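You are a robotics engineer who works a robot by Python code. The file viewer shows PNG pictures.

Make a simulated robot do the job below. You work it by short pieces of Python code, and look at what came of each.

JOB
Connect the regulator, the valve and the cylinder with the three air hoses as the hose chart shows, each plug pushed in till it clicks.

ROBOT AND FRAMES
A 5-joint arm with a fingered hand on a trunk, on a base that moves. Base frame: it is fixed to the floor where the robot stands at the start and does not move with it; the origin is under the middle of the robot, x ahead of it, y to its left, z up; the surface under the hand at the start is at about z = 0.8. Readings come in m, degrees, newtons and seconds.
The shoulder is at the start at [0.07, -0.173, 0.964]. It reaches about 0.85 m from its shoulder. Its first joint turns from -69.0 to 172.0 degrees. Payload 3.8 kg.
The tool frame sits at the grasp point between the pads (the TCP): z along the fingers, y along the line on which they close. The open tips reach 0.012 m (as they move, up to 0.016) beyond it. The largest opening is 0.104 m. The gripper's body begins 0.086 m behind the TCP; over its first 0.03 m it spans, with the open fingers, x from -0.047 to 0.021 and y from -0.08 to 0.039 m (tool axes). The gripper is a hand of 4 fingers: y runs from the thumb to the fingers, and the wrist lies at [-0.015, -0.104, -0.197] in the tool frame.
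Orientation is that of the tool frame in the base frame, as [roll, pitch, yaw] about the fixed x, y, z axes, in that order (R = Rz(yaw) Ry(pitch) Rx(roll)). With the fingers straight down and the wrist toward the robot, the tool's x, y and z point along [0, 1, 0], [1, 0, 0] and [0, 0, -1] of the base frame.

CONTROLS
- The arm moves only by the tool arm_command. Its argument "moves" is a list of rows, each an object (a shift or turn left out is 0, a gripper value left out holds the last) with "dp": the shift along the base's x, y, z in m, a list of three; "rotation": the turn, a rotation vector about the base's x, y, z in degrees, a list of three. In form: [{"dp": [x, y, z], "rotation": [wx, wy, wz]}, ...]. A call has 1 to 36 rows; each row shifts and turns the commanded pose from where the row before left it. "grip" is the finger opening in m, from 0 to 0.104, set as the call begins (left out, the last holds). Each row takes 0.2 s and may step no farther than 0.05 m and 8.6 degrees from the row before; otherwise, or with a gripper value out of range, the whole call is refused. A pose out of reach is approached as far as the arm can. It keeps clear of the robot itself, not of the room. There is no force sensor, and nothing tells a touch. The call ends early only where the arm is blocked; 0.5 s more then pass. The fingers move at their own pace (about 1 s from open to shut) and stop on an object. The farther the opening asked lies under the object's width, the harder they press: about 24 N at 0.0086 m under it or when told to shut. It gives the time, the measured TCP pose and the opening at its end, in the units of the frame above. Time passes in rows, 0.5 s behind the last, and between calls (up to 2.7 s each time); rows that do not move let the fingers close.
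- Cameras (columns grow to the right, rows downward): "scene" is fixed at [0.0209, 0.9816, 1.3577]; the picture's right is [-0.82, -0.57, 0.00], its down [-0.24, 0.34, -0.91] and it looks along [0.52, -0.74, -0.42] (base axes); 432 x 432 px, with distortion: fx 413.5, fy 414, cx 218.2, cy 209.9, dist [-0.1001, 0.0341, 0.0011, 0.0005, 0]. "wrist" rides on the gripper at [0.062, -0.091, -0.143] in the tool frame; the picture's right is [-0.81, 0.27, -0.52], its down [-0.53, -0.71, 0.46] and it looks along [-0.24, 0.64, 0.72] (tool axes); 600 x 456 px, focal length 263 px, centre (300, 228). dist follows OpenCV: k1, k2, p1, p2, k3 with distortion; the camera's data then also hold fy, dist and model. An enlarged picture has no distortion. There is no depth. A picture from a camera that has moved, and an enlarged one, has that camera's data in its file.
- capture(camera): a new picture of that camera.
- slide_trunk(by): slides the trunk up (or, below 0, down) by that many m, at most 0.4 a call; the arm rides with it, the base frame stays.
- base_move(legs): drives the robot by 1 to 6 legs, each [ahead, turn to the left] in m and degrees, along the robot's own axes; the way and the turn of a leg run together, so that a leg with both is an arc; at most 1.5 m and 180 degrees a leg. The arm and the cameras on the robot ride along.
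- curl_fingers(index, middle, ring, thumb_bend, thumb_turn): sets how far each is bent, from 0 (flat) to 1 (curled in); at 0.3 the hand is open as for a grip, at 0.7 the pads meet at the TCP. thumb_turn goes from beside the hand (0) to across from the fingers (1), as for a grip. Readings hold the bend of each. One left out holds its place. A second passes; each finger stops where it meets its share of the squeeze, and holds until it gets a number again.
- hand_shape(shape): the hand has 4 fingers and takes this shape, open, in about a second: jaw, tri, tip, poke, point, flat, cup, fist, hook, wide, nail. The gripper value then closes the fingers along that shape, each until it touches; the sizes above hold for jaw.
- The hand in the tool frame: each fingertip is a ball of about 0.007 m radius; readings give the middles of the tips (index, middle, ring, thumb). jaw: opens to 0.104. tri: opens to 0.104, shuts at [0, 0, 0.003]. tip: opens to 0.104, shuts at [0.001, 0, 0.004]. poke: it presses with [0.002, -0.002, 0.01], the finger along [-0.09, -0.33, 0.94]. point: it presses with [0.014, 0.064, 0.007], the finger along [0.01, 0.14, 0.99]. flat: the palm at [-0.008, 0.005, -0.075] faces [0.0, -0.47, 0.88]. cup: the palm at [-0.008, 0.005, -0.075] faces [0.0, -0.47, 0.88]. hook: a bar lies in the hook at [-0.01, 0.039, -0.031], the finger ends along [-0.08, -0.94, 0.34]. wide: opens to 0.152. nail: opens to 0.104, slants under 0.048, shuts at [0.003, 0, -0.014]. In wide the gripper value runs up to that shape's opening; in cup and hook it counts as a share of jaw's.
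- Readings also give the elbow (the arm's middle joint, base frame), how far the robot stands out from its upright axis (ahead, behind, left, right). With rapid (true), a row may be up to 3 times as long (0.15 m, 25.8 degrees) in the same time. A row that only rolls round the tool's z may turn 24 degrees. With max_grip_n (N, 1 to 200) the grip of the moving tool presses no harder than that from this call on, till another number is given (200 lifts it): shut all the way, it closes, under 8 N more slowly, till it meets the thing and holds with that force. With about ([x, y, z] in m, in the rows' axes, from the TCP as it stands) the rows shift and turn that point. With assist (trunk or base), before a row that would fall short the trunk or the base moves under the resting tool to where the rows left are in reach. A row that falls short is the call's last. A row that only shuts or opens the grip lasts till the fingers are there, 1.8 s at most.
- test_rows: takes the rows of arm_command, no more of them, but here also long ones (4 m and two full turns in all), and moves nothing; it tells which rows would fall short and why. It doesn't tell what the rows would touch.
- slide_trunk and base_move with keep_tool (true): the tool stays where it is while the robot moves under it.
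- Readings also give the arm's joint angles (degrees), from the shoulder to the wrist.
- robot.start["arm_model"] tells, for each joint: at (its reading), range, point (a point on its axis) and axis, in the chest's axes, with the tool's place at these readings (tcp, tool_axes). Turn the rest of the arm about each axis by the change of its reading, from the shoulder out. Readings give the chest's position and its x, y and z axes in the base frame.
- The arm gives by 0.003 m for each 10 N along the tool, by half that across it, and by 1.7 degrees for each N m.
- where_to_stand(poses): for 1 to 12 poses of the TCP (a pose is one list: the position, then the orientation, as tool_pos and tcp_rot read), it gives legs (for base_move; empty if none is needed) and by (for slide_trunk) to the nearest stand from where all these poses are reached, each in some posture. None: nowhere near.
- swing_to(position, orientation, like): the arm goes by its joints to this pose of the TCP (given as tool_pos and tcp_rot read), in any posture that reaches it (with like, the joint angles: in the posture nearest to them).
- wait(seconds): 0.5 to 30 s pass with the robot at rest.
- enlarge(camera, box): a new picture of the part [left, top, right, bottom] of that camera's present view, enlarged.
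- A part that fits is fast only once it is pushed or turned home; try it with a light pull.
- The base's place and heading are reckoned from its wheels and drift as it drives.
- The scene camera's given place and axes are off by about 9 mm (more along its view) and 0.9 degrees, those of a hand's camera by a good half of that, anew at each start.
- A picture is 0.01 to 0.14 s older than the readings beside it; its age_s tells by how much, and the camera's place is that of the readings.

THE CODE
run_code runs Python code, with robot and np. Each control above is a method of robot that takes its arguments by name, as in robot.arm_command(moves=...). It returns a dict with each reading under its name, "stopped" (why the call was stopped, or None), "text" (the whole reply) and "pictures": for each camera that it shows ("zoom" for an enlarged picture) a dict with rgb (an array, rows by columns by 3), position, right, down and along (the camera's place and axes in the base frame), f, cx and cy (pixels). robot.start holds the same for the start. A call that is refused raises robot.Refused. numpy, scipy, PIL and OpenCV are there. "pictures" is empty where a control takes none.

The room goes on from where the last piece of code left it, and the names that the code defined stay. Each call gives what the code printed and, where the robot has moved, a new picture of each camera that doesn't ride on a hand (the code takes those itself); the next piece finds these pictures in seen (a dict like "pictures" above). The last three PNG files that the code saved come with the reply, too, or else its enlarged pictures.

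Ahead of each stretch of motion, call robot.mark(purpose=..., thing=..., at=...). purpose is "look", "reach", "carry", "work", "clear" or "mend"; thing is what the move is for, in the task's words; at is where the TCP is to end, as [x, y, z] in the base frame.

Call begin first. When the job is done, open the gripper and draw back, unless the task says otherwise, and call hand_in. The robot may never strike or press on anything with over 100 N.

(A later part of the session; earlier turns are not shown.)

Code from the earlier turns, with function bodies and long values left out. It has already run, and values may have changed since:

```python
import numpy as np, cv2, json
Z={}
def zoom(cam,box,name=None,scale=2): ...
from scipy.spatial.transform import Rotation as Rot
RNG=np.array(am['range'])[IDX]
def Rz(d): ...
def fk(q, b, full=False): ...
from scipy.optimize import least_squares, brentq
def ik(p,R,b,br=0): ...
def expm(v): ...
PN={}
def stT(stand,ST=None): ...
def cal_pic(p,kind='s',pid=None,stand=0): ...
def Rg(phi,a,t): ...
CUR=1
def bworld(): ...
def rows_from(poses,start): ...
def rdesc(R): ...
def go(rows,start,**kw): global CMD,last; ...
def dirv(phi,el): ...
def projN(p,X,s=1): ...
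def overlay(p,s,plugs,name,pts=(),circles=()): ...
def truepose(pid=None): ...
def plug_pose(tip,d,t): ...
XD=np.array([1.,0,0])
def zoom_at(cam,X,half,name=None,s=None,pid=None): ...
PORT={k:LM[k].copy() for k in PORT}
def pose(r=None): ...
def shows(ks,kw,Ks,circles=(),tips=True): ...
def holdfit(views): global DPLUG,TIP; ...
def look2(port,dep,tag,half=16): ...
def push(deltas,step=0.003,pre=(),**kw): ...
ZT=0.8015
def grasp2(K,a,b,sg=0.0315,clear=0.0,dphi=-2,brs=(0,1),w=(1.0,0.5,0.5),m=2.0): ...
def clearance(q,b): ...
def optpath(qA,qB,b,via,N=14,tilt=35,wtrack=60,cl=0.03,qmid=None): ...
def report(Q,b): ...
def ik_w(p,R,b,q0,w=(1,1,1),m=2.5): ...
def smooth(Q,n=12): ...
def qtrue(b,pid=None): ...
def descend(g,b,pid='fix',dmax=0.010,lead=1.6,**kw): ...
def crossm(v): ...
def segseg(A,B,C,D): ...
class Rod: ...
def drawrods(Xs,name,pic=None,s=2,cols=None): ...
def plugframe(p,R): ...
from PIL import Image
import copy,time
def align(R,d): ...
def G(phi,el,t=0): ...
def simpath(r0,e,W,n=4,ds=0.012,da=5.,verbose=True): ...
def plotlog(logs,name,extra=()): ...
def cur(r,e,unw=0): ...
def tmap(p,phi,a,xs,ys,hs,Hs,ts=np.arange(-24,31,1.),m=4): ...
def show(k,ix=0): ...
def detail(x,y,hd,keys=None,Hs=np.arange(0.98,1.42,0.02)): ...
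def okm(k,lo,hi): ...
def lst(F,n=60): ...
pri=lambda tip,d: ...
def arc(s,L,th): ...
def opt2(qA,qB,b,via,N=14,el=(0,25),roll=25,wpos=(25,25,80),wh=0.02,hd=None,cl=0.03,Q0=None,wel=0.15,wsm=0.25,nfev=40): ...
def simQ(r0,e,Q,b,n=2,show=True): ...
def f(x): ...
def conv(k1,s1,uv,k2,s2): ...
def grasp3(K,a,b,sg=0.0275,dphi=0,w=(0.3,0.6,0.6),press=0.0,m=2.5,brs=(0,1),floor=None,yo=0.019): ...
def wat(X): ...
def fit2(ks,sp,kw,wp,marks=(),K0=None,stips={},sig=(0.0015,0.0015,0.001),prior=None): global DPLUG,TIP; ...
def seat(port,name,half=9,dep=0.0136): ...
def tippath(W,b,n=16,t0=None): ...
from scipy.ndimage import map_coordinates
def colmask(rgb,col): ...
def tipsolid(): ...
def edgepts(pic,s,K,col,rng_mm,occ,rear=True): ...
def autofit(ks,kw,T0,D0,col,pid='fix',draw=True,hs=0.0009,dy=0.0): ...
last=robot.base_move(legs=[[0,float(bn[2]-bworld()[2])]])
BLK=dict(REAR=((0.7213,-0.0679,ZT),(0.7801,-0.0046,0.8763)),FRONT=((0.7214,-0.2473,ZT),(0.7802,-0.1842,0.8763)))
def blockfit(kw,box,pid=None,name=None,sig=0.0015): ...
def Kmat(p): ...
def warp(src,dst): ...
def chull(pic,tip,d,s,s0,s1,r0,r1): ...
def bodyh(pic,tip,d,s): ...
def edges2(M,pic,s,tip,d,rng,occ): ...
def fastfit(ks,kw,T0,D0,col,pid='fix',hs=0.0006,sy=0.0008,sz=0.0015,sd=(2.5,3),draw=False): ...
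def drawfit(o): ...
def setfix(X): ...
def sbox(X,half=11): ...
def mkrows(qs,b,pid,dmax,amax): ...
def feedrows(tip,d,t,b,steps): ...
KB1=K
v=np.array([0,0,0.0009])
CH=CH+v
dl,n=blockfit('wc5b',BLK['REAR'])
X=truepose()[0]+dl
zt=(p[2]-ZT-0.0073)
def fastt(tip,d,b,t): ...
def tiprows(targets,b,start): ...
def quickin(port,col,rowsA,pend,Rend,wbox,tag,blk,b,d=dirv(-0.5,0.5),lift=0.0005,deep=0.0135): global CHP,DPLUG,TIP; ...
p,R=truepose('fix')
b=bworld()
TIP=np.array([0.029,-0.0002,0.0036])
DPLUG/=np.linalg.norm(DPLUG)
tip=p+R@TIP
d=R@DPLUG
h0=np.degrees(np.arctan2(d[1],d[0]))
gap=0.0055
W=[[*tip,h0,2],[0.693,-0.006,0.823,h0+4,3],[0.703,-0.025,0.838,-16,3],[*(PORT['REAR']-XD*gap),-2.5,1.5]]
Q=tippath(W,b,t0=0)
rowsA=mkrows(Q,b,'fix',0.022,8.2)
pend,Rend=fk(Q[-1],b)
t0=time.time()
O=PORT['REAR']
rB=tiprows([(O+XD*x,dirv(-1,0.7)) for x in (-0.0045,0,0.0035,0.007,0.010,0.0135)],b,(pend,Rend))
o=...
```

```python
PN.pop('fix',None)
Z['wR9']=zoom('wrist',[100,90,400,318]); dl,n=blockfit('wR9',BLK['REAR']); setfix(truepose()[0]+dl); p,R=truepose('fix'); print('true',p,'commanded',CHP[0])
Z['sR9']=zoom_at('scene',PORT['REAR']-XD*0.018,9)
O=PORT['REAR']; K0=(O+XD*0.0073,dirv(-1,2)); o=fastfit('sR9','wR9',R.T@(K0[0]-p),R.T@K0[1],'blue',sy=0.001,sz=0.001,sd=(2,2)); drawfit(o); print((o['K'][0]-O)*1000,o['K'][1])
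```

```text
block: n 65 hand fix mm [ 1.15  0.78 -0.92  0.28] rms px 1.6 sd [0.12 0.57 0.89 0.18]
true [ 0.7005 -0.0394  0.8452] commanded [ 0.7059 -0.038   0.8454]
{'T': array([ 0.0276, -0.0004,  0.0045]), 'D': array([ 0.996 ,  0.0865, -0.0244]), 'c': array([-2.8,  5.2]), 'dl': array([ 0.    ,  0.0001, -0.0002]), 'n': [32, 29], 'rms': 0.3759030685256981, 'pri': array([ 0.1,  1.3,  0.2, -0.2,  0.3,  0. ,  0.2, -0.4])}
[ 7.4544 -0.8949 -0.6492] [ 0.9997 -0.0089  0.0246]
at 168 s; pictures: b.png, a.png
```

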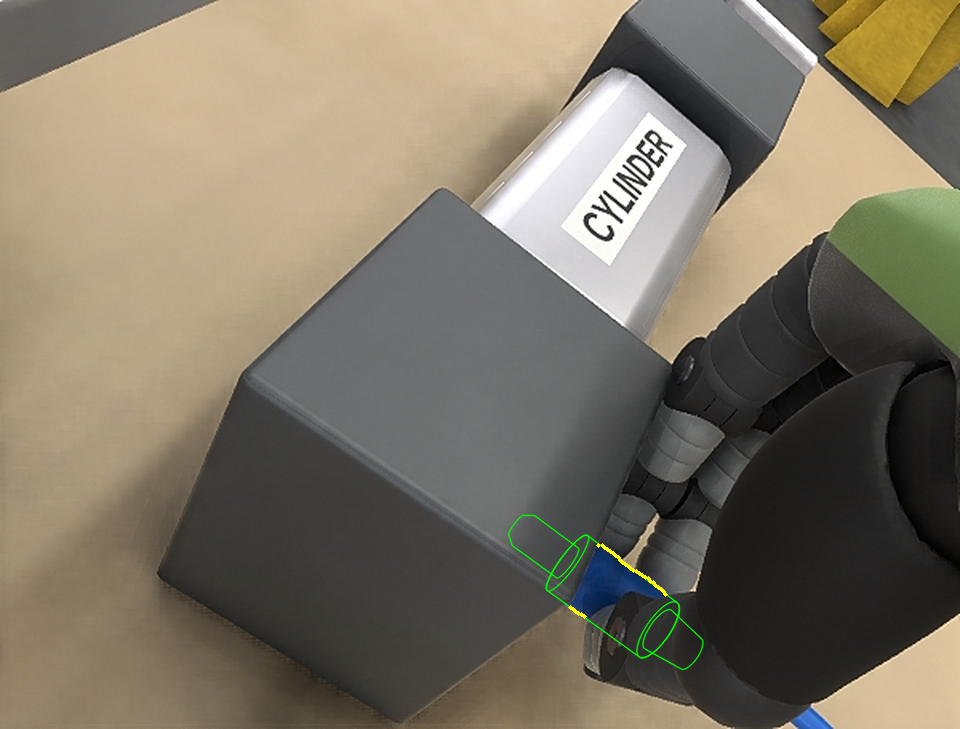

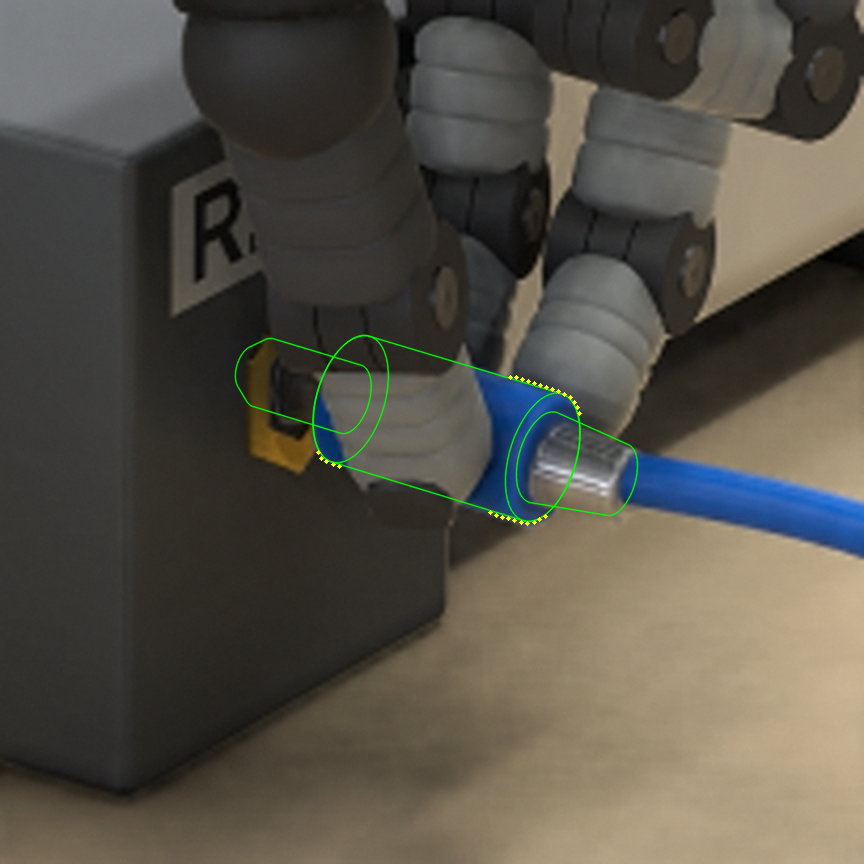

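```python
def cmove(steps,pre=0,**kw):
    """moves the commanded pose CHP by world steps (dx,dy,dz[,dheading,dlean]); the roll follows the arm's constraint"""
    global CHP
    b=bworld0; Rs,_=stT(CUR); P=[CHP]; p,R=CHP; h,a,t=rdesc(R)
    a=np.degrees(np.arcsin(R[2,0]))
    for s_ in steps:
        s_=list(s_)+[0]*(5-len(s_)); p=p+np.array(s_[:3]); R=Rz(s_[3])@expm(np.cross(R[:,0],[0,0,1.])/np.linalg.norm(np.cross(R[:,0],[0,0,1.]))*np.radians(s_[4]))@R
        for _ in range(3):
            e0=ik(p,R,b)[1]; e1=ik(p,expm(R[:,0]*0.01)@R,b)[1]; R=expm(-R[:,0]*0.01*e0/(e1-e0))@R
        P.append((p,R))
    CHP=P[-1]; Pr=[(Rs.T@a_,Rs.T@B) for a_,B in P]
    go([{'dp':[0,0,0]}]*pre+rows_from(Pr[1:],Pr[0]),pose(),**kw); print('   commanded',CHP[0],np.round(rdesc(CHP[1]),1),'lag mm',((truepose()[0]-CHP[0])*1000).round(1),'chest',[l for l in last['text'].split('\n') if l.startswith('chest pos')])
bworld0=b.copy(); PN.pop('fix',None)
robot.mark(purpose='work',thing='blue hose plug into cylinder port REAR',at=wat(PORT['REAR']-XD*0.016+[0,0,0.003]))
cmove([(0.003,0.0004,-0.0005),(0.003,0.0004,-0.0004)])
seat('REAR','a.png')
```

```text
stopped None | t 168.6 | world [ 0.7023 -0.0403  0.8461] [ 4.2 -0.4 -2.6] | open 0.0061 | q [ 20.7  41.3  53.1 -91.2 103.3] | h 1.3262
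   tips [[0.0087, 0.0094, 0.0042], [-0.0084, 0.0093, 0.0041], [-0.025, -0.004, -0.0657], [-0.0031, -0.0134, 0.0032]] [0.68, 0.68, 1.0, 0.66, 1.0]
   meas-cmd [-3.0958 -0.8859  0.826 ] [-0.2293  0.0757 -0.2032]
   commanded [ 0.7119 -0.0372  0.8445] [ 4.7  0.3 -1.9] lag mm [-9.6 -3.1  1.5] chest ['chest position: [0.017, 0.2064, 1.3262]']
at 169 s; pictures: scene, a.png
```

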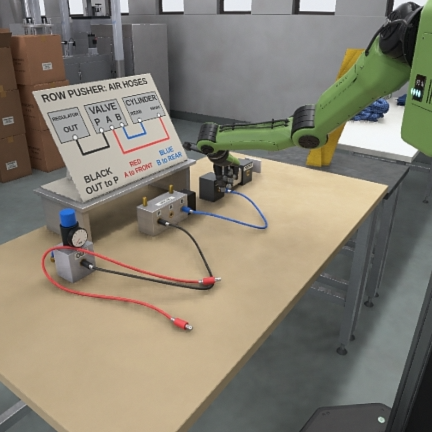

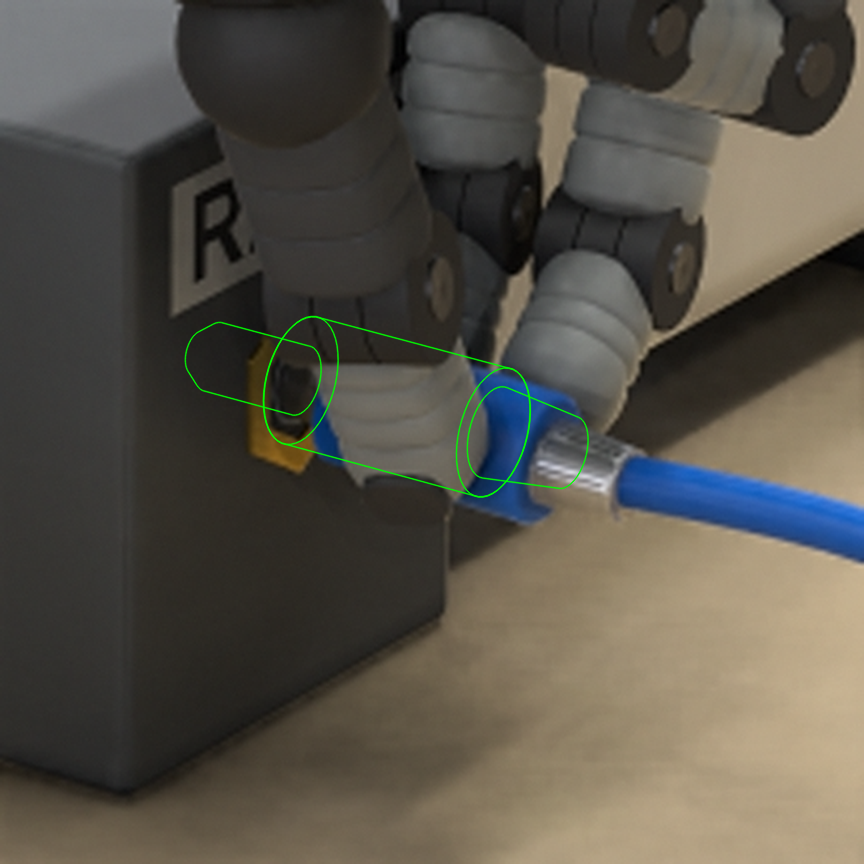

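```python
print(last['text'])
O=PORT['REAR']
Z['sX']=zoom_at('scene',O-XD*0.018,16,'a.png')
Z['wX']=zoom('wrist',[100,90,400,318],'b.png',1.6)
Z['wY']=zoom_at('wrist',O-XD*0.015,40,'c.png')
```

```text
time_s: 168.6
tool_pos: [0.7029, -0.0498, 0.8456]
tcp_rot: [177.4, 0.4, 3.3]
opening: 0.0061
shape: tri
bend: [0.68, 0.68, 1.0, 0.66, 1.0]
fingertips: [[0.0087, 0.0094, 0.0042], [-0.0084, 0.0093, 0.0041], [-0.025, -0.004, -0.0657], [-0.0031, -0.0134, 0.0032]]
joint angles: [20.7, 41.3, 0.0, 53.1, 0.0, -91.2, 103.3]
elbow: [0.412, 0.0108, 1.0982]
joints allow a turn about the tool's z of: [0.0, 0.0]
trunk travel left (down, up): [-0.778, 0.162]
robot x, y, heading: [0.0233, 0.2045, 38.1]
stands out: [0.515, 0.272, 0.309, 0.66]
chest position: [0.017, 0.2064, 1.3262]
chest axes: [[0.7871, 0.6168, 0.0034], [-0.6168, 0.7871, -0.0027], [-0.0043, 0.0, 1.0]]
at 169 s; pictures: a.png, b.png, c.png
```

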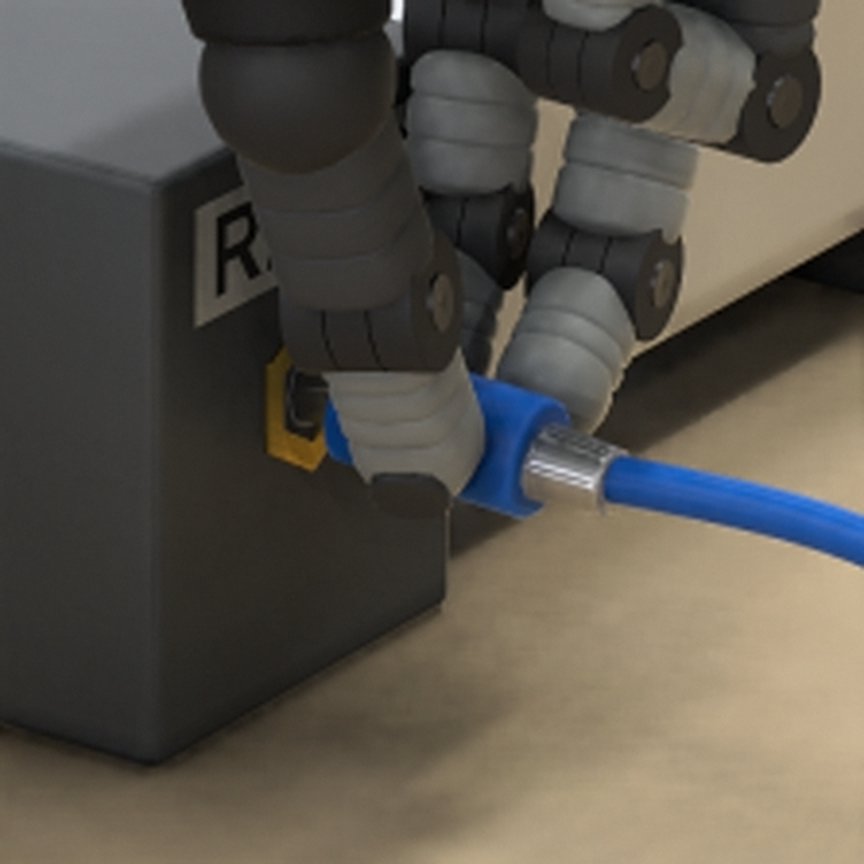

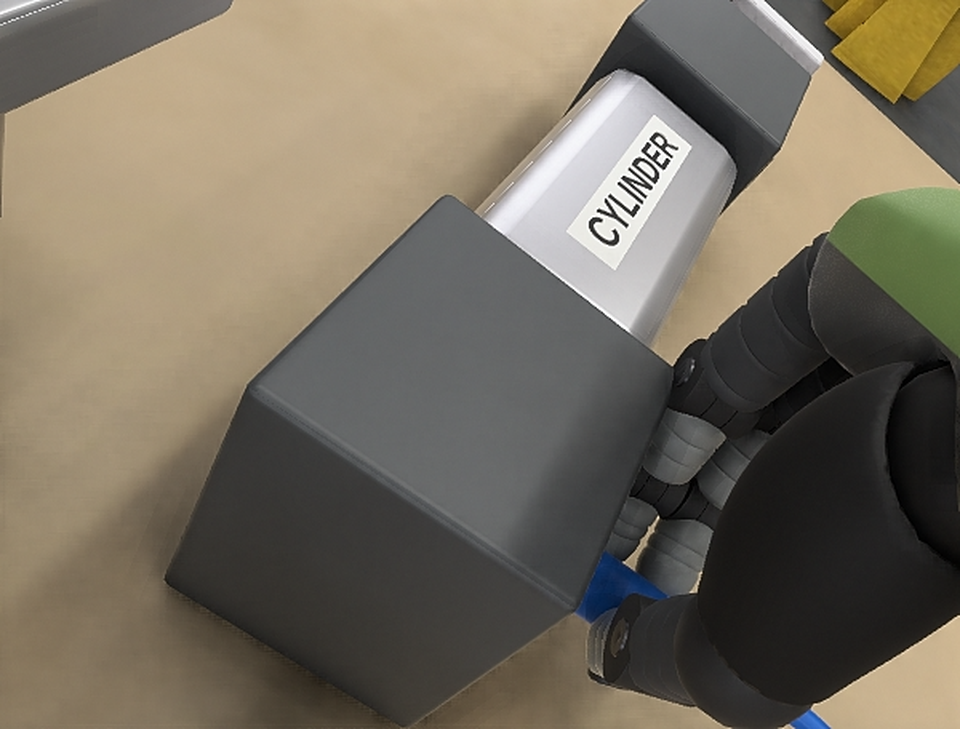

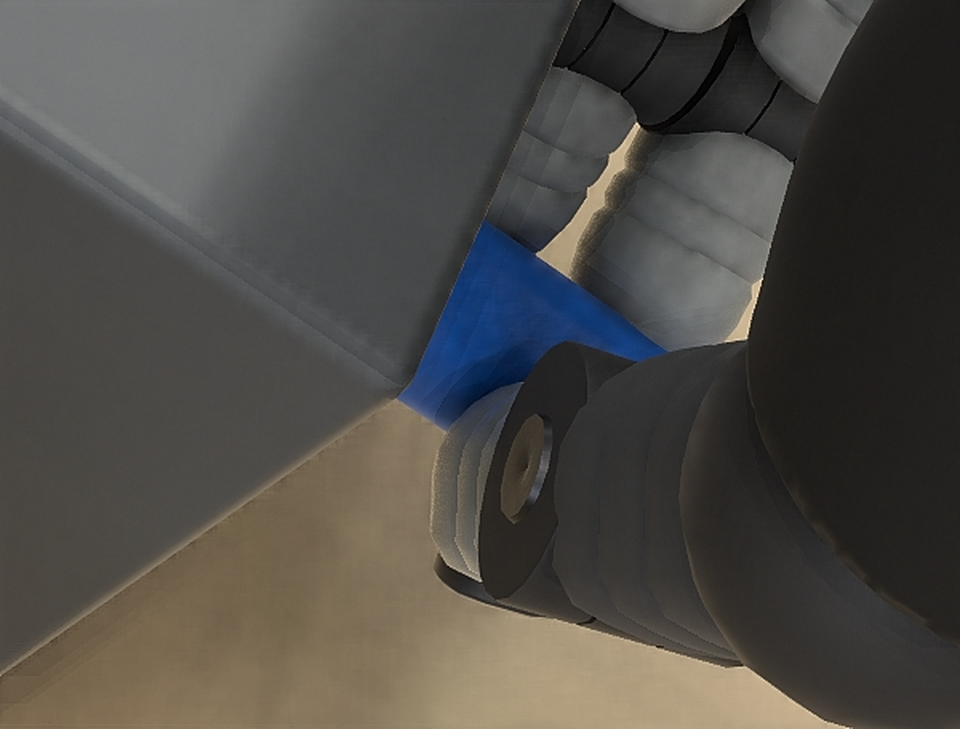

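```python
print(RNG)
robot.mark(purpose='mend',thing='blue hose plug in cylinder REAR',at=wat([0.6945,-0.037,0.8447]))
cmove([(-0.004,0,0),(-0.0042,0,0.0003)])
Z['sX']=zoom_at('scene',O-XD*0.018,16); overlay(cal_pic(Z['sX']),2,[(O+XD*0.0075,XD)],'a.png')
dl,n=blockfit((Z.__setitem__('wX',zoom('wrist',[100,90,400,318])),'wX')[1],BLK['REAR'],None,'b.png')
print(truepose()[0]+dl)
```

```text
[[ -66.  170.]
 [ -23.  147.]
 [   2.  144.]
 [-115.  115.]
 [-172.  172.]]
stopped None | t 169.4 | world [ 0.7006 -0.039   0.8458] [ 4.4 -0.1 -3.3] | open 0.0061 | q [ 18.9  41.5  56.  -92.6 104.3] | h 1.325
   tips [[0.0087, 0.0094, 0.0042], [-0.0084, 0.0093, 0.0041], [-0.025, -0.004, -0.0657], [-0.0023, -0.0129, 0.0033]] [0.67, 0.68, 1.0, 0.66, 1.0]
   meas-cmd [ 6.5566  1.3016 -0.5727] [ 0.2754 -0.2521  0.2549]
   commanded [ 0.7037 -0.0372  0.8448] [ 4.7  0.3 -2.9] lag mm [-3.1 -1.7  0.9] chest ['chest position: [0.0216, 0.2052, 1.325]']
block: n 64 hand fix mm [ 0.46  0.04 -0.15  0.27] rms px 1.7 sd [0.12 0.52 0.82 0.16]
[ 0.7011 -0.0389  0.8456]
at 169 s; pictures: scene, a.png, b.png
```

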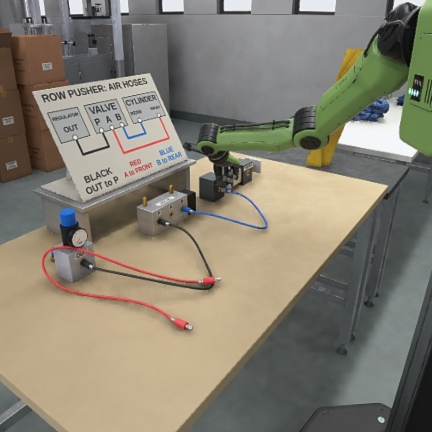

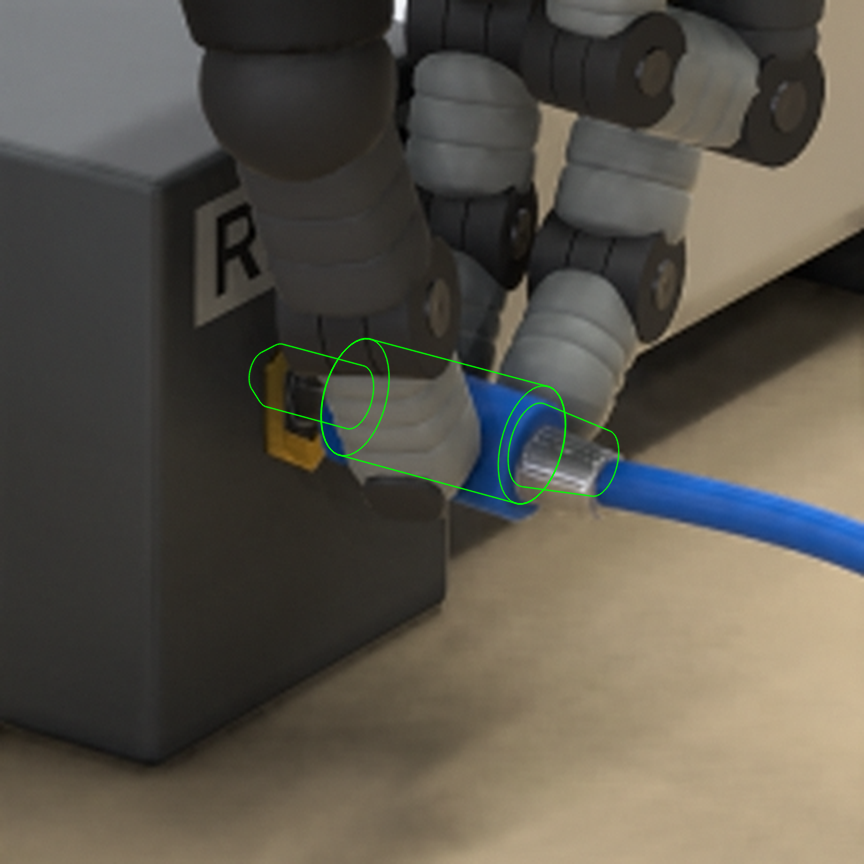

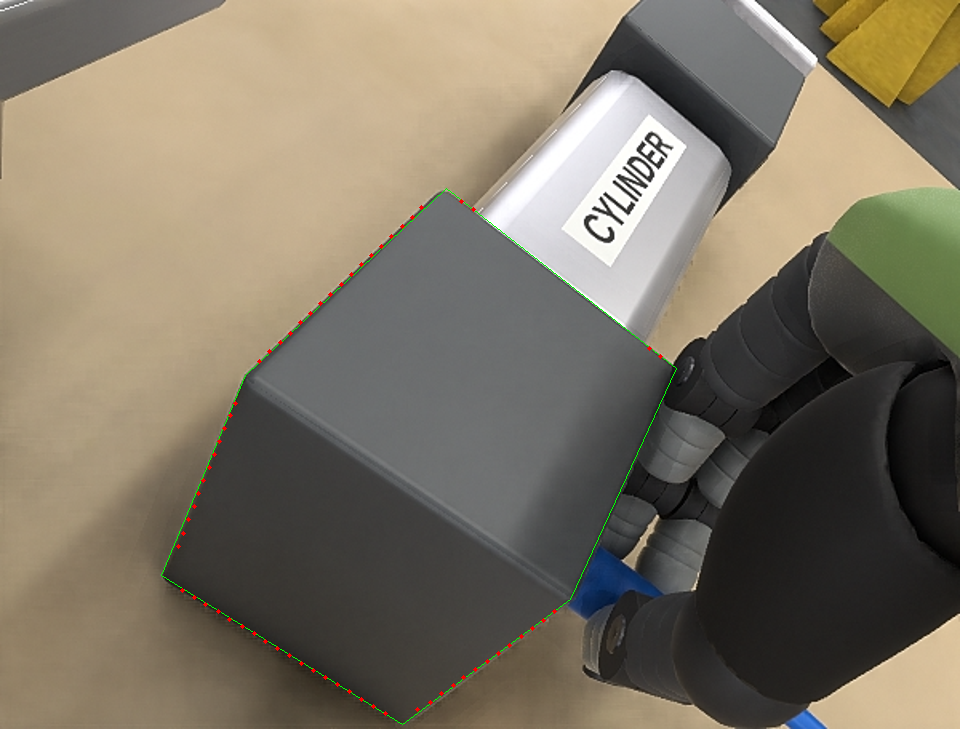

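```python
b=bworld0
def conspose(p,h,a,b,t=0):
    f=lambda t: ik(np.array(p),Rg(h,a,t),b)[1]
    for _ in range(5): e0=f(t); e1=f(t+0.3); t=t-e0*0.3/(e1-e0)
    return np.array(p),Rg(h,a,t),t,ik(np.array(p),Rg(h,a,t),b)[0]
for h in (4,2,0,-2):
    for a in (0,2,4,6):
        o=conspose([0.695,-0.0369,0.8438],h,a,b); o2=conspose([0.712,-0.0369,0.8438],h,a,b); print(h,a,round(o[2],1),o[3].round(1),round(o2[2],1))
```

```text
4 0 -3.6 [ 17.7  41.2  57.8 -93.6 105.4] -1.6
4 2 -4.0 [ 15.9  41.4  60.2 -93.2 107.5] -2.2
4 4 -4.3 [ 14.1  41.6  62.4 -92.7 109.6] -2.6
4 6 -4.5 [ 12.4  41.8  64.5 -92.1 111.6] -3.0
2 0 -3.4 [ 18.9  41.   56.2 -94.2 106.4] -1.3
2 2 -3.7 [ 17.1  41.2  58.7 -93.8 108.5] -1.8
2 4 -4.0 [ 15.3  41.4  61.  -93.4 110.6] -2.3
2 6 -4.2 [ 13.5  41.6  63.2 -92.8 112.6] -2.6
0 0 -3.1 [ 20.1  40.9  54.7 -94.6 107.5] -0.9
0 2 -3.5 [ 18.2  41.   57.2 -94.4 109.5] -1.5
0 4 -3.8 [ 16.4  41.2  59.6 -94.  111.6] -1.9
0 6 -4.0 [ 14.6  41.4  61.8 -93.5 113.6] -2.3
-2 0 -2.9 [ 21.3  40.7  53.  -95.  108.5] -0.6
-2 2 -3.2 [ 19.4  40.8  55.7 -94.8 110.6] -1.2
-2 4 -3.5 [ 17.5  41.   58.1 -94.5 112.6] -1.6
-2 6 -3.7 [ 15.8  41.2  60.4 -94.1 114.7] -1.9
at 169 s; pictures: none, as the robot has not moved
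```

```python
cmove([(-0.0035,0,0)])
cmove([(0,0,0),(-0.0026,0.0002,-0.0005,-2.3,1.4),(-0.0026,0.0001,-0.0005,-2.4,1.3)],pre=1,grip=0.021)
Z['sX']=zoom_at('scene',O-XD*0.018,16)
dl,n=blockfit((Z.__setitem__('wX',zoom('wrist',[100,90,400,318])),'wX')[1],BLK['REAR'],None,None)
setfix(truepose()[0]+dl); print(truepose('fix')[0])
Z['wY']=zoom_at('wrist',O-XD*0.022,40)
shows('sX','wY',[(O+XD*0.0075,XD)])
```

```text
stopped None | t 169.9 | world [ 0.7006 -0.0384  0.8458] [ 4.7  0.3 -3.7] | open 0.0061 | q [ 18.1  41.6  57.3 -92.8 104.7] | h 1.3257
   tips [[0.0088, 0.0112, 0.0042], [-0.0084, 0.0093, 0.0041], [-0.025, -0.004, -0.0657], [-0.0012, -0.0128, 0.0026]] [0.67, 0.68, 1.0, 0.66, 1.0]
   meas-cmd [3.4164 0.5152 0.0461] [ 0.0815 -0.3472  0.2452]
   commanded [ 0.7002 -0.0372  0.8448] [ 4.7  0.3 -3.3] lag mm [ 0.4 -1.2  1. ] chest ['chest position: [0.0222, 0.2045, 1.3257]']
stopped None | t 172.1 | world [ 0.6934 -0.0373  0.8429] [-0.   3.  -3.9] | open 0.0233 | q [ 17.   41.1  58.8 -94.6 110.8] | h 1.3262
   tips [[0.0086, 0.0163, 0.0042], [-0.0082, 0.0178, 0.003], [-0.0258, -0.0061, -0.0553], [0.0001, -0.0194, 0.0024]] [0.62, 0.62, 0.95, 0.61, 1.0]
   meas-cmd [-1.8973  0.8005 -1.9262] [0.0517 0.0028 0.0261]
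   commanded [ 0.695  -0.0369  0.8438] [-0.   3.  -3.6] lag mm [-1.6 -0.4 -0.9] chest ['chest position: [0.0228, 0.206, 1.3262]']
block: n 79 hand fix mm [ 1.3   0.38 -0.47  0.31] rms px 1.5 sd [0.09 0.56 0.87 0.18]
[ 0.6947 -0.0369  0.8424]
at 172 s; pictures: scene, a.png, b.png
```

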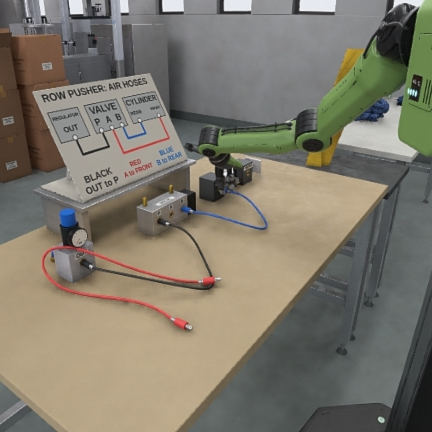

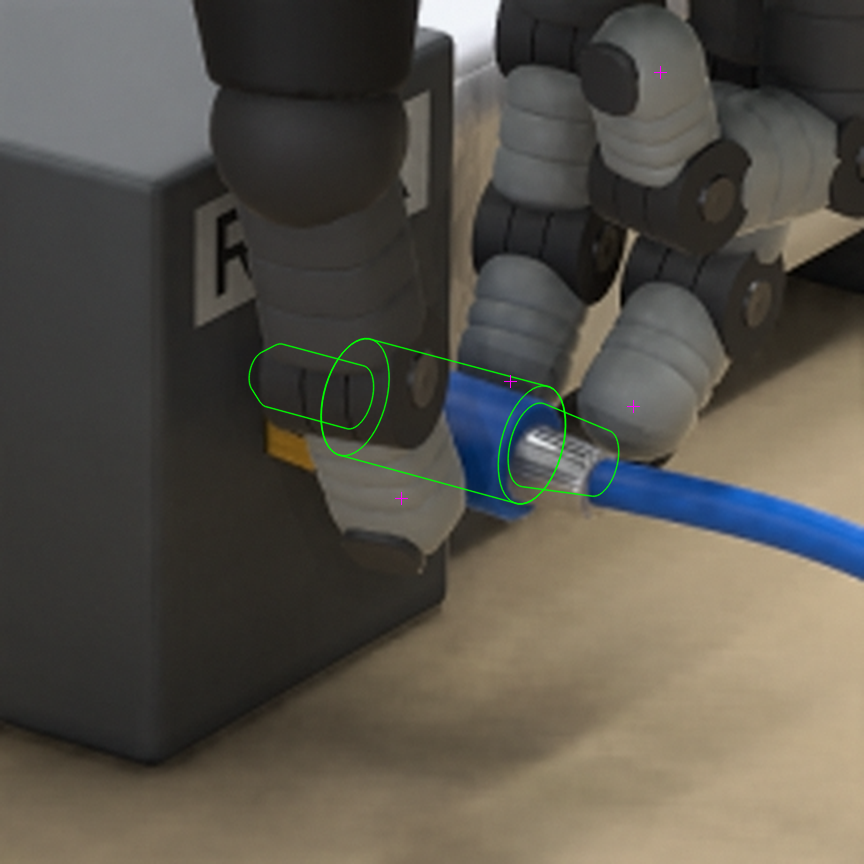

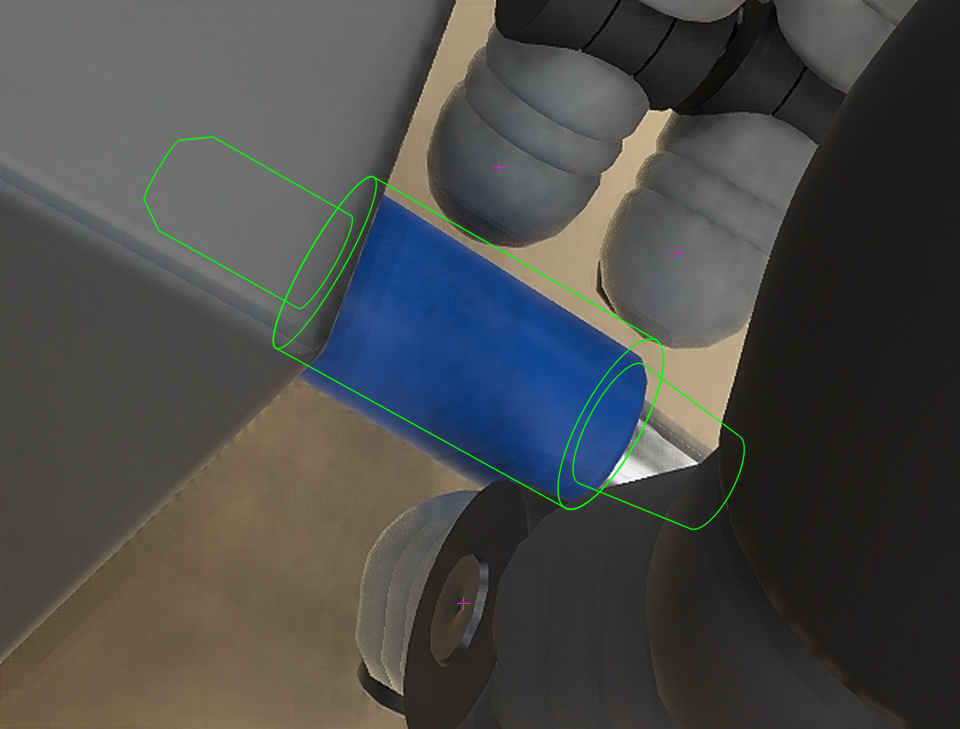

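```python
p,R=truepose('fix'); K=(O+XD*0.008,dirv(-2,2.5))
o=fastfit('sX','wY',R.T@(K[0]-p),R.T@K[1],'blue',sy=0.002,sz=0.002,draw=True)
K=o['K']; print(K[0]-O, np.degrees([np.arctan2(K[1][1],K[1][0]),np.arcsin(K[1][2])]), 's=32 point',K[0]-K[1]*0.032, 'TCP',p+o['dl'])
```

```text
{'T': array([ 0.0313, -0.0004,  0.0039]), 'D': array([0.9977, 0.0537, 0.0412]), 'c': array([-2.1,  2.6]), 'dl': array([0.0009, 0.0004, 0.0004]), 'n': [56, 30], 'rms': 0.7118890138250764, 'pri': array([-2.5,  0.1, -0.1,  0.5,  0.6,  1.5,  0.6,  0.7])}
[ 0.0065 -0.0003 -0.0004] [-3.2551  0.8185] s=32 point [ 0.6951 -0.0346  0.8401] TCP [ 0.6957 -0.0366  0.8429]
at 172 s; pictures: b.png, a.png
```

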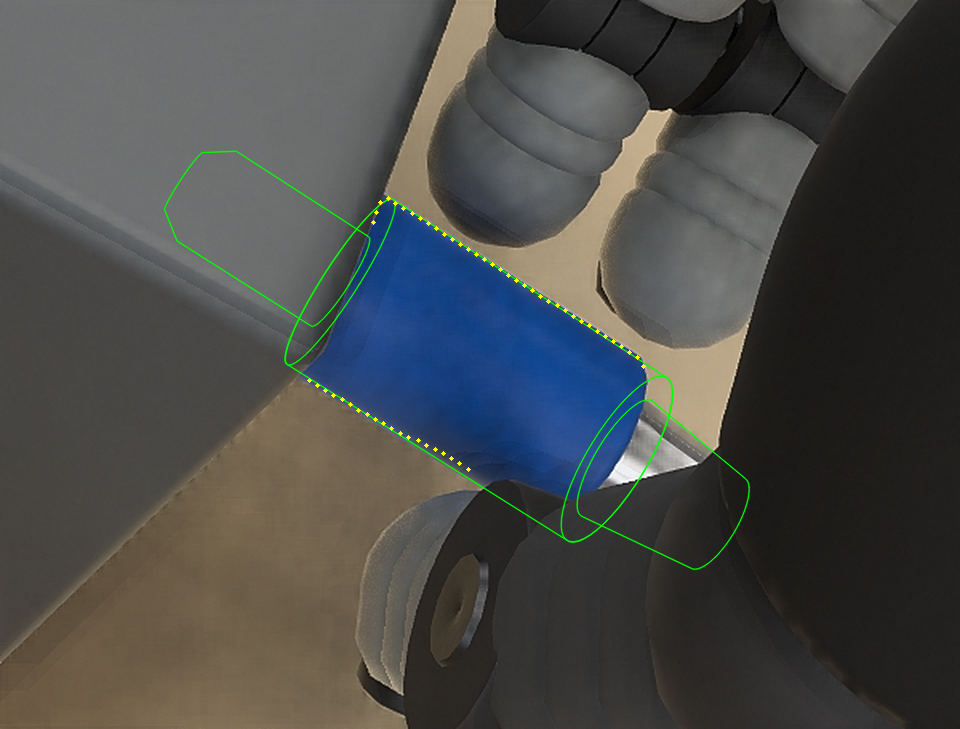

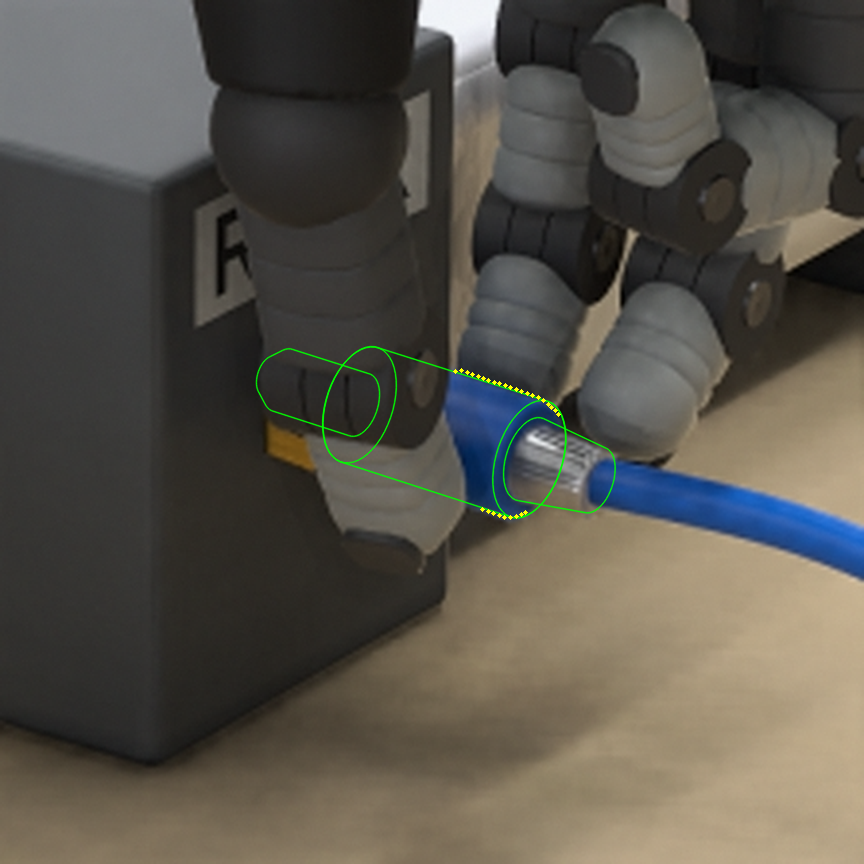

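```python
PN.pop('fix',None)
robot.mark(purpose='work',thing='blue hose plug in cylinder REAR',at=wat([0.703,-0.036,0.844]))
cmove([(0.0012,0.0008,0.0002),(0,0,0),(0,0,0),(0,0,0),(0.004,0.0003,0.0004),(0.004,0.0005,0),(0.0035,0.0004,0),(0.003,0.0003,0)],grip=0.0,max_grip_n=20)
def lookR(tag,port='REAR',dep=0.0136):
    O=PORT[port]; PN.pop('fix',None)
    Z['s'+tag]=zoom_at('scene',O-XD*0.018,14); Z['w'+tag]=zoom('wrist',[100,90,400,318])
    dl,n=blockfit('w'+tag,BLK[port],None,None); setfix(truepose()[0]+dl); print('true TCP',truepose('fix')[0])
    Z['v'+tag]=zoom_at('wrist',O-XD*0.018,40); shows('s'+tag,'v'+tag,[(O+XD*dep,XD)]); PN.pop('fix',None)
lookR('X')
```

```text
stopped None | t 174.3 | world [ 0.7051 -0.0372  0.8449] [-0.1  2.3 -2.3] | open 0.0108 | q [ 20.9  41.   53.3 -92.1 108.5] | h 1.327
   tips [[0.007, 0.0117, 0.0047], [-0.0077, 0.0124, 0.0036], [-0.0253, -0.0055, -0.0664], [-0.002, -0.0124, 0.0015]] [0.67, 0.67, 1.0, 0.65, 1.0]
   meas-cmd [-4.0952 -2.1644  1.3961] [-0.1934  0.6681 -0.1212]
   commanded [ 0.7107 -0.0346  0.8444] [-0.   3.  -1.8] lag mm [-5.6 -2.6  0.5] chest ['chest position: [0.019, 0.2046, 1.327]']
block: n 62 hand fix mm [-0.31  0.81 -0.21  0.3 ] rms px 1.7 sd [0.13 0.54 0.89 0.17]
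true TCP [ 0.7048 -0.0364  0.8447]
at 174 s; pictures: scene, a.png, b.png
```

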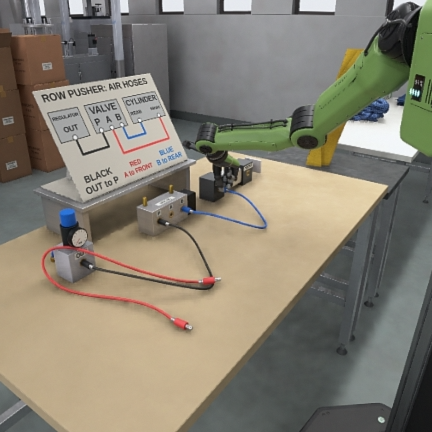

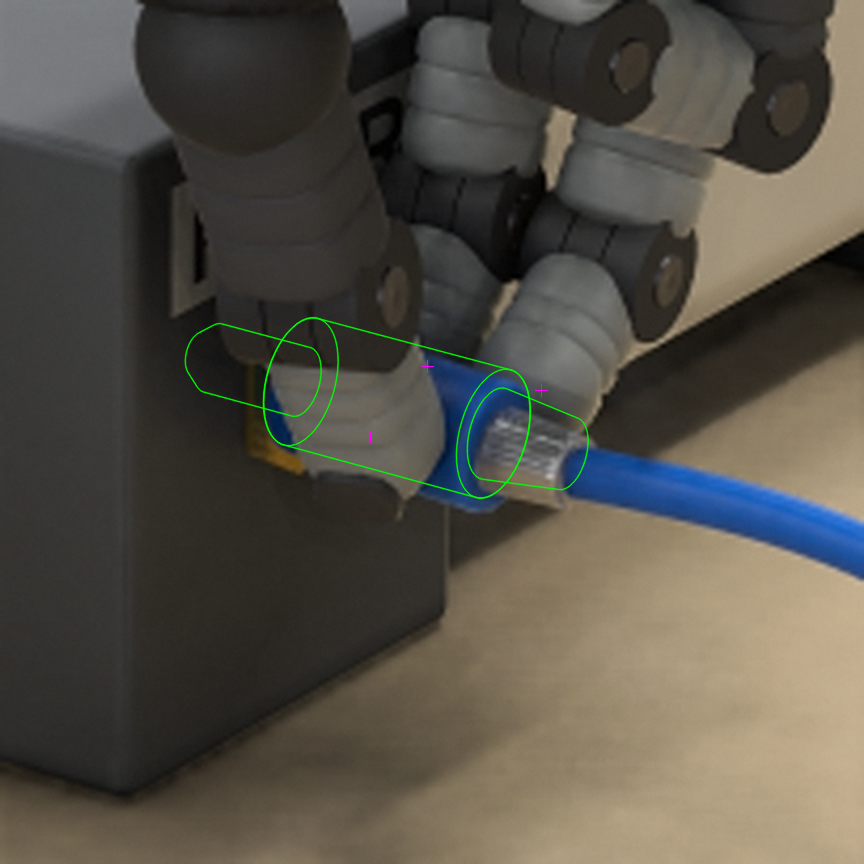

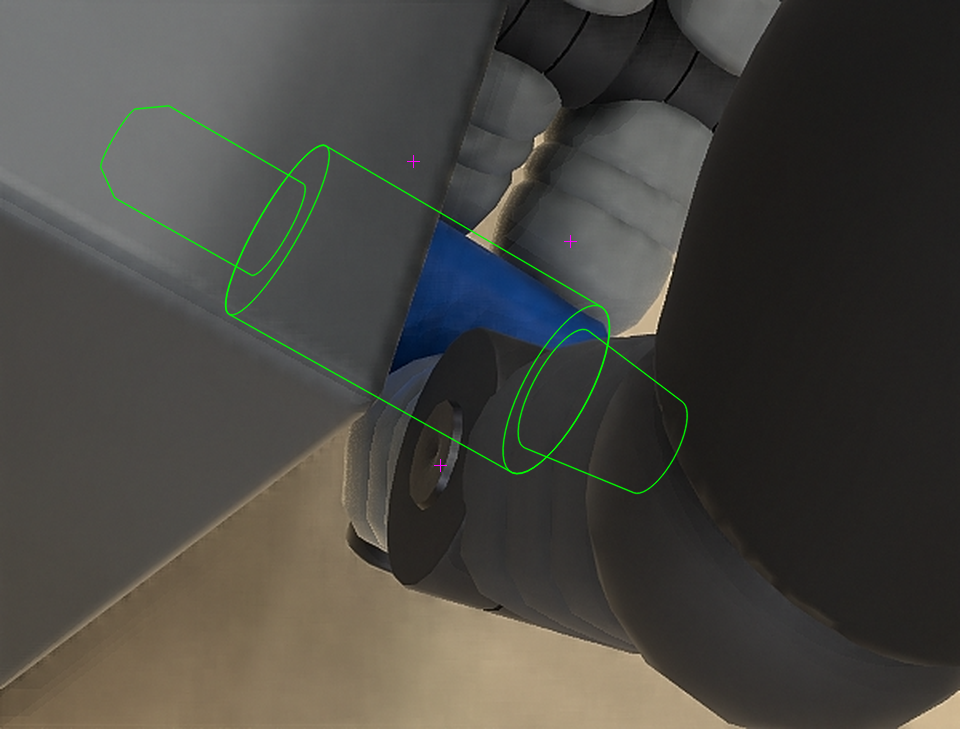

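```python
BOXR=sbox(O-XD*0.024,10)
A0=zoom('scene',BOXR)
cmove([(0.0025,0.0002,0,0,1.0)])
A1=zoom('scene',BOXR)
def side(As,name):
    Image.fromarray(np.hstack([np.array(Image.fromarray(a['rgb']).resize((640,640),Image.LANCZOS)) for a in As])).save(name)
side([A0,A1],'c.png')
def shift(A0,A1,X,half=28):
    """shift in mm along x of the patch round X"""
    p=cal_pic(A0); u=projN(p,X,1)[0]; ex=(projN(p,X+XD*0.001,1)[0]-u); ez=(projN(p,X+[0,0,0.001],1)[0]-u)
    g=lambda a:cv2.GaussianBlur(a['rgb'].astype(np.float32),(0,0),1.0)
    a,c=g(A0),g(A1); yy,xx=np.mgrid[-half:half+1,-half:half+1]
    sm=lambda im,d:np.stack([map_coordinates(im[...,k],[u[1]+yy+d[1],u[0]+xx+d[0]],order=1) for k in range(3)])
    ref=sm(a,(0,0)); best=min(((np.mean((sm(c,ex*i+ez*j)-ref)**2),i,j) for i in np.arange(-6,6.1,0.25) for j in np.arange(-2,2.1,0.5)))
    s=least_squares(lambda x:(sm(c,ex*x[0]+ez*x[1])-ref).ravel(),[best[1],best[2]],diff_step=None,x_scale=0.1); return s.x.round(2),np.sqrt(np.mean(s.fun**2)).round(1)
print(shift(A0,A1,O-XD*0.035+[0,0,-0.002]))
```

```text
stopped None | t 174.8 | world [ 0.7055 -0.0366  0.8448] [-0.7  3.3 -2.2] | open 0.0104 | q [ 20.7  41.   53.5 -91.9 109.5] | h 1.327
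   tips [[0.007, 0.0117, 0.0047], [-0.0077, 0.0124, 0.0036], [-0.0253, -0.0055, -0.0664], [-0.0025, -0.0106, 0.0019]] [0.67, 0.67, 1.0, 0.66, 1.0]
   meas-cmd [-2.0684  0.4392 -0.0716] [-0.0835 -0.025  -0.5966]
   commanded [ 0.7132 -0.0344  0.8444] [-0.   4.  -1.7] lag mm [-7.7 -2.2  0.4] chest ['chest position: [0.0191, 0.2047, 1.327]']
(array([0.76, 0.11]), np.float32(7.4))
at 175 s; pictures: scene, c.png
```

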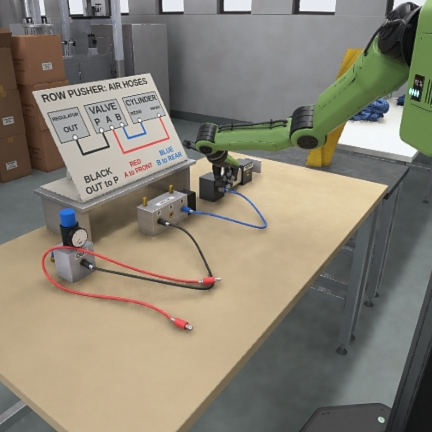

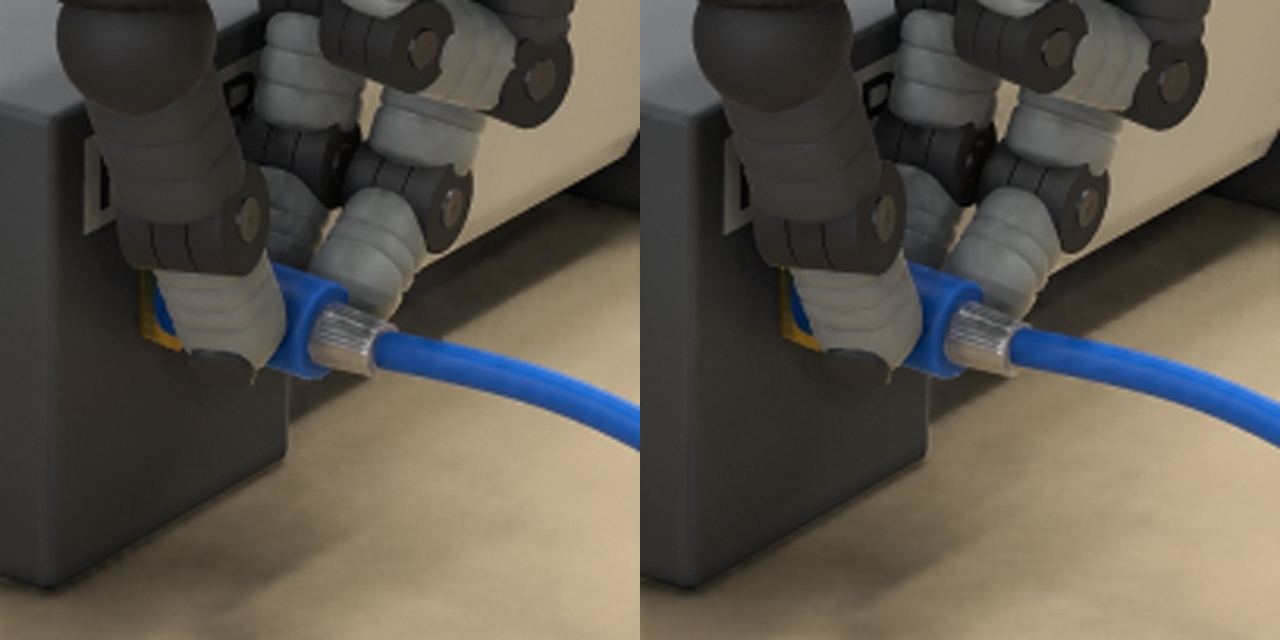

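```python
cmove([(0.002,0,0,0,0.5)])
A2=zoom('scene',BOXR)
side([A1,A2],'c.png')
print(shift(A1,A2,O-XD*0.035+[0,0,-0.002]), shift(A1,A2,O+[0.0012,0.025,-0.03]))
lookR('X')
```

```text
stopped None | t 175.4 | world [ 0.7061 -0.0367  0.8454] [-0.3  3.8 -2.2] | open 0.0104 | q [ 20.4  41.   53.8 -91.4 109.7] | h 1.3252
   tips [[0.007, 0.0117, 0.0047], [-0.0087, 0.0124, 0.0036], [-0.0253, -0.0055, -0.0664], [-0.0039, -0.0109, 0.0022]] [0.67, 0.67, 1.0, 0.66, 1.0]
   meas-cmd [-1.4149 -0.087   0.5776] [-0.1308  0.0513  0.4398]
   commanded [ 0.7152 -0.0344  0.8444] [-0.   4.5 -1.5] lag mm [-9.1 -2.3  1. ] chest ['chest position: [0.0185, 0.205, 1.3252]']
(array([0.02, 0.07]), np.float32(5.0)) (array([0.26, 2.01]), np.float32(1.6))
block: n 57 hand fix mm [ 0.64  0.04 -0.75  0.23] rms px 1.7 sd [0.13 0.52 0.9  0.16]
true TCP [ 0.7067 -0.0367  0.8447]
at 175 s; pictures: scene, c.png, a.png, b.png
```

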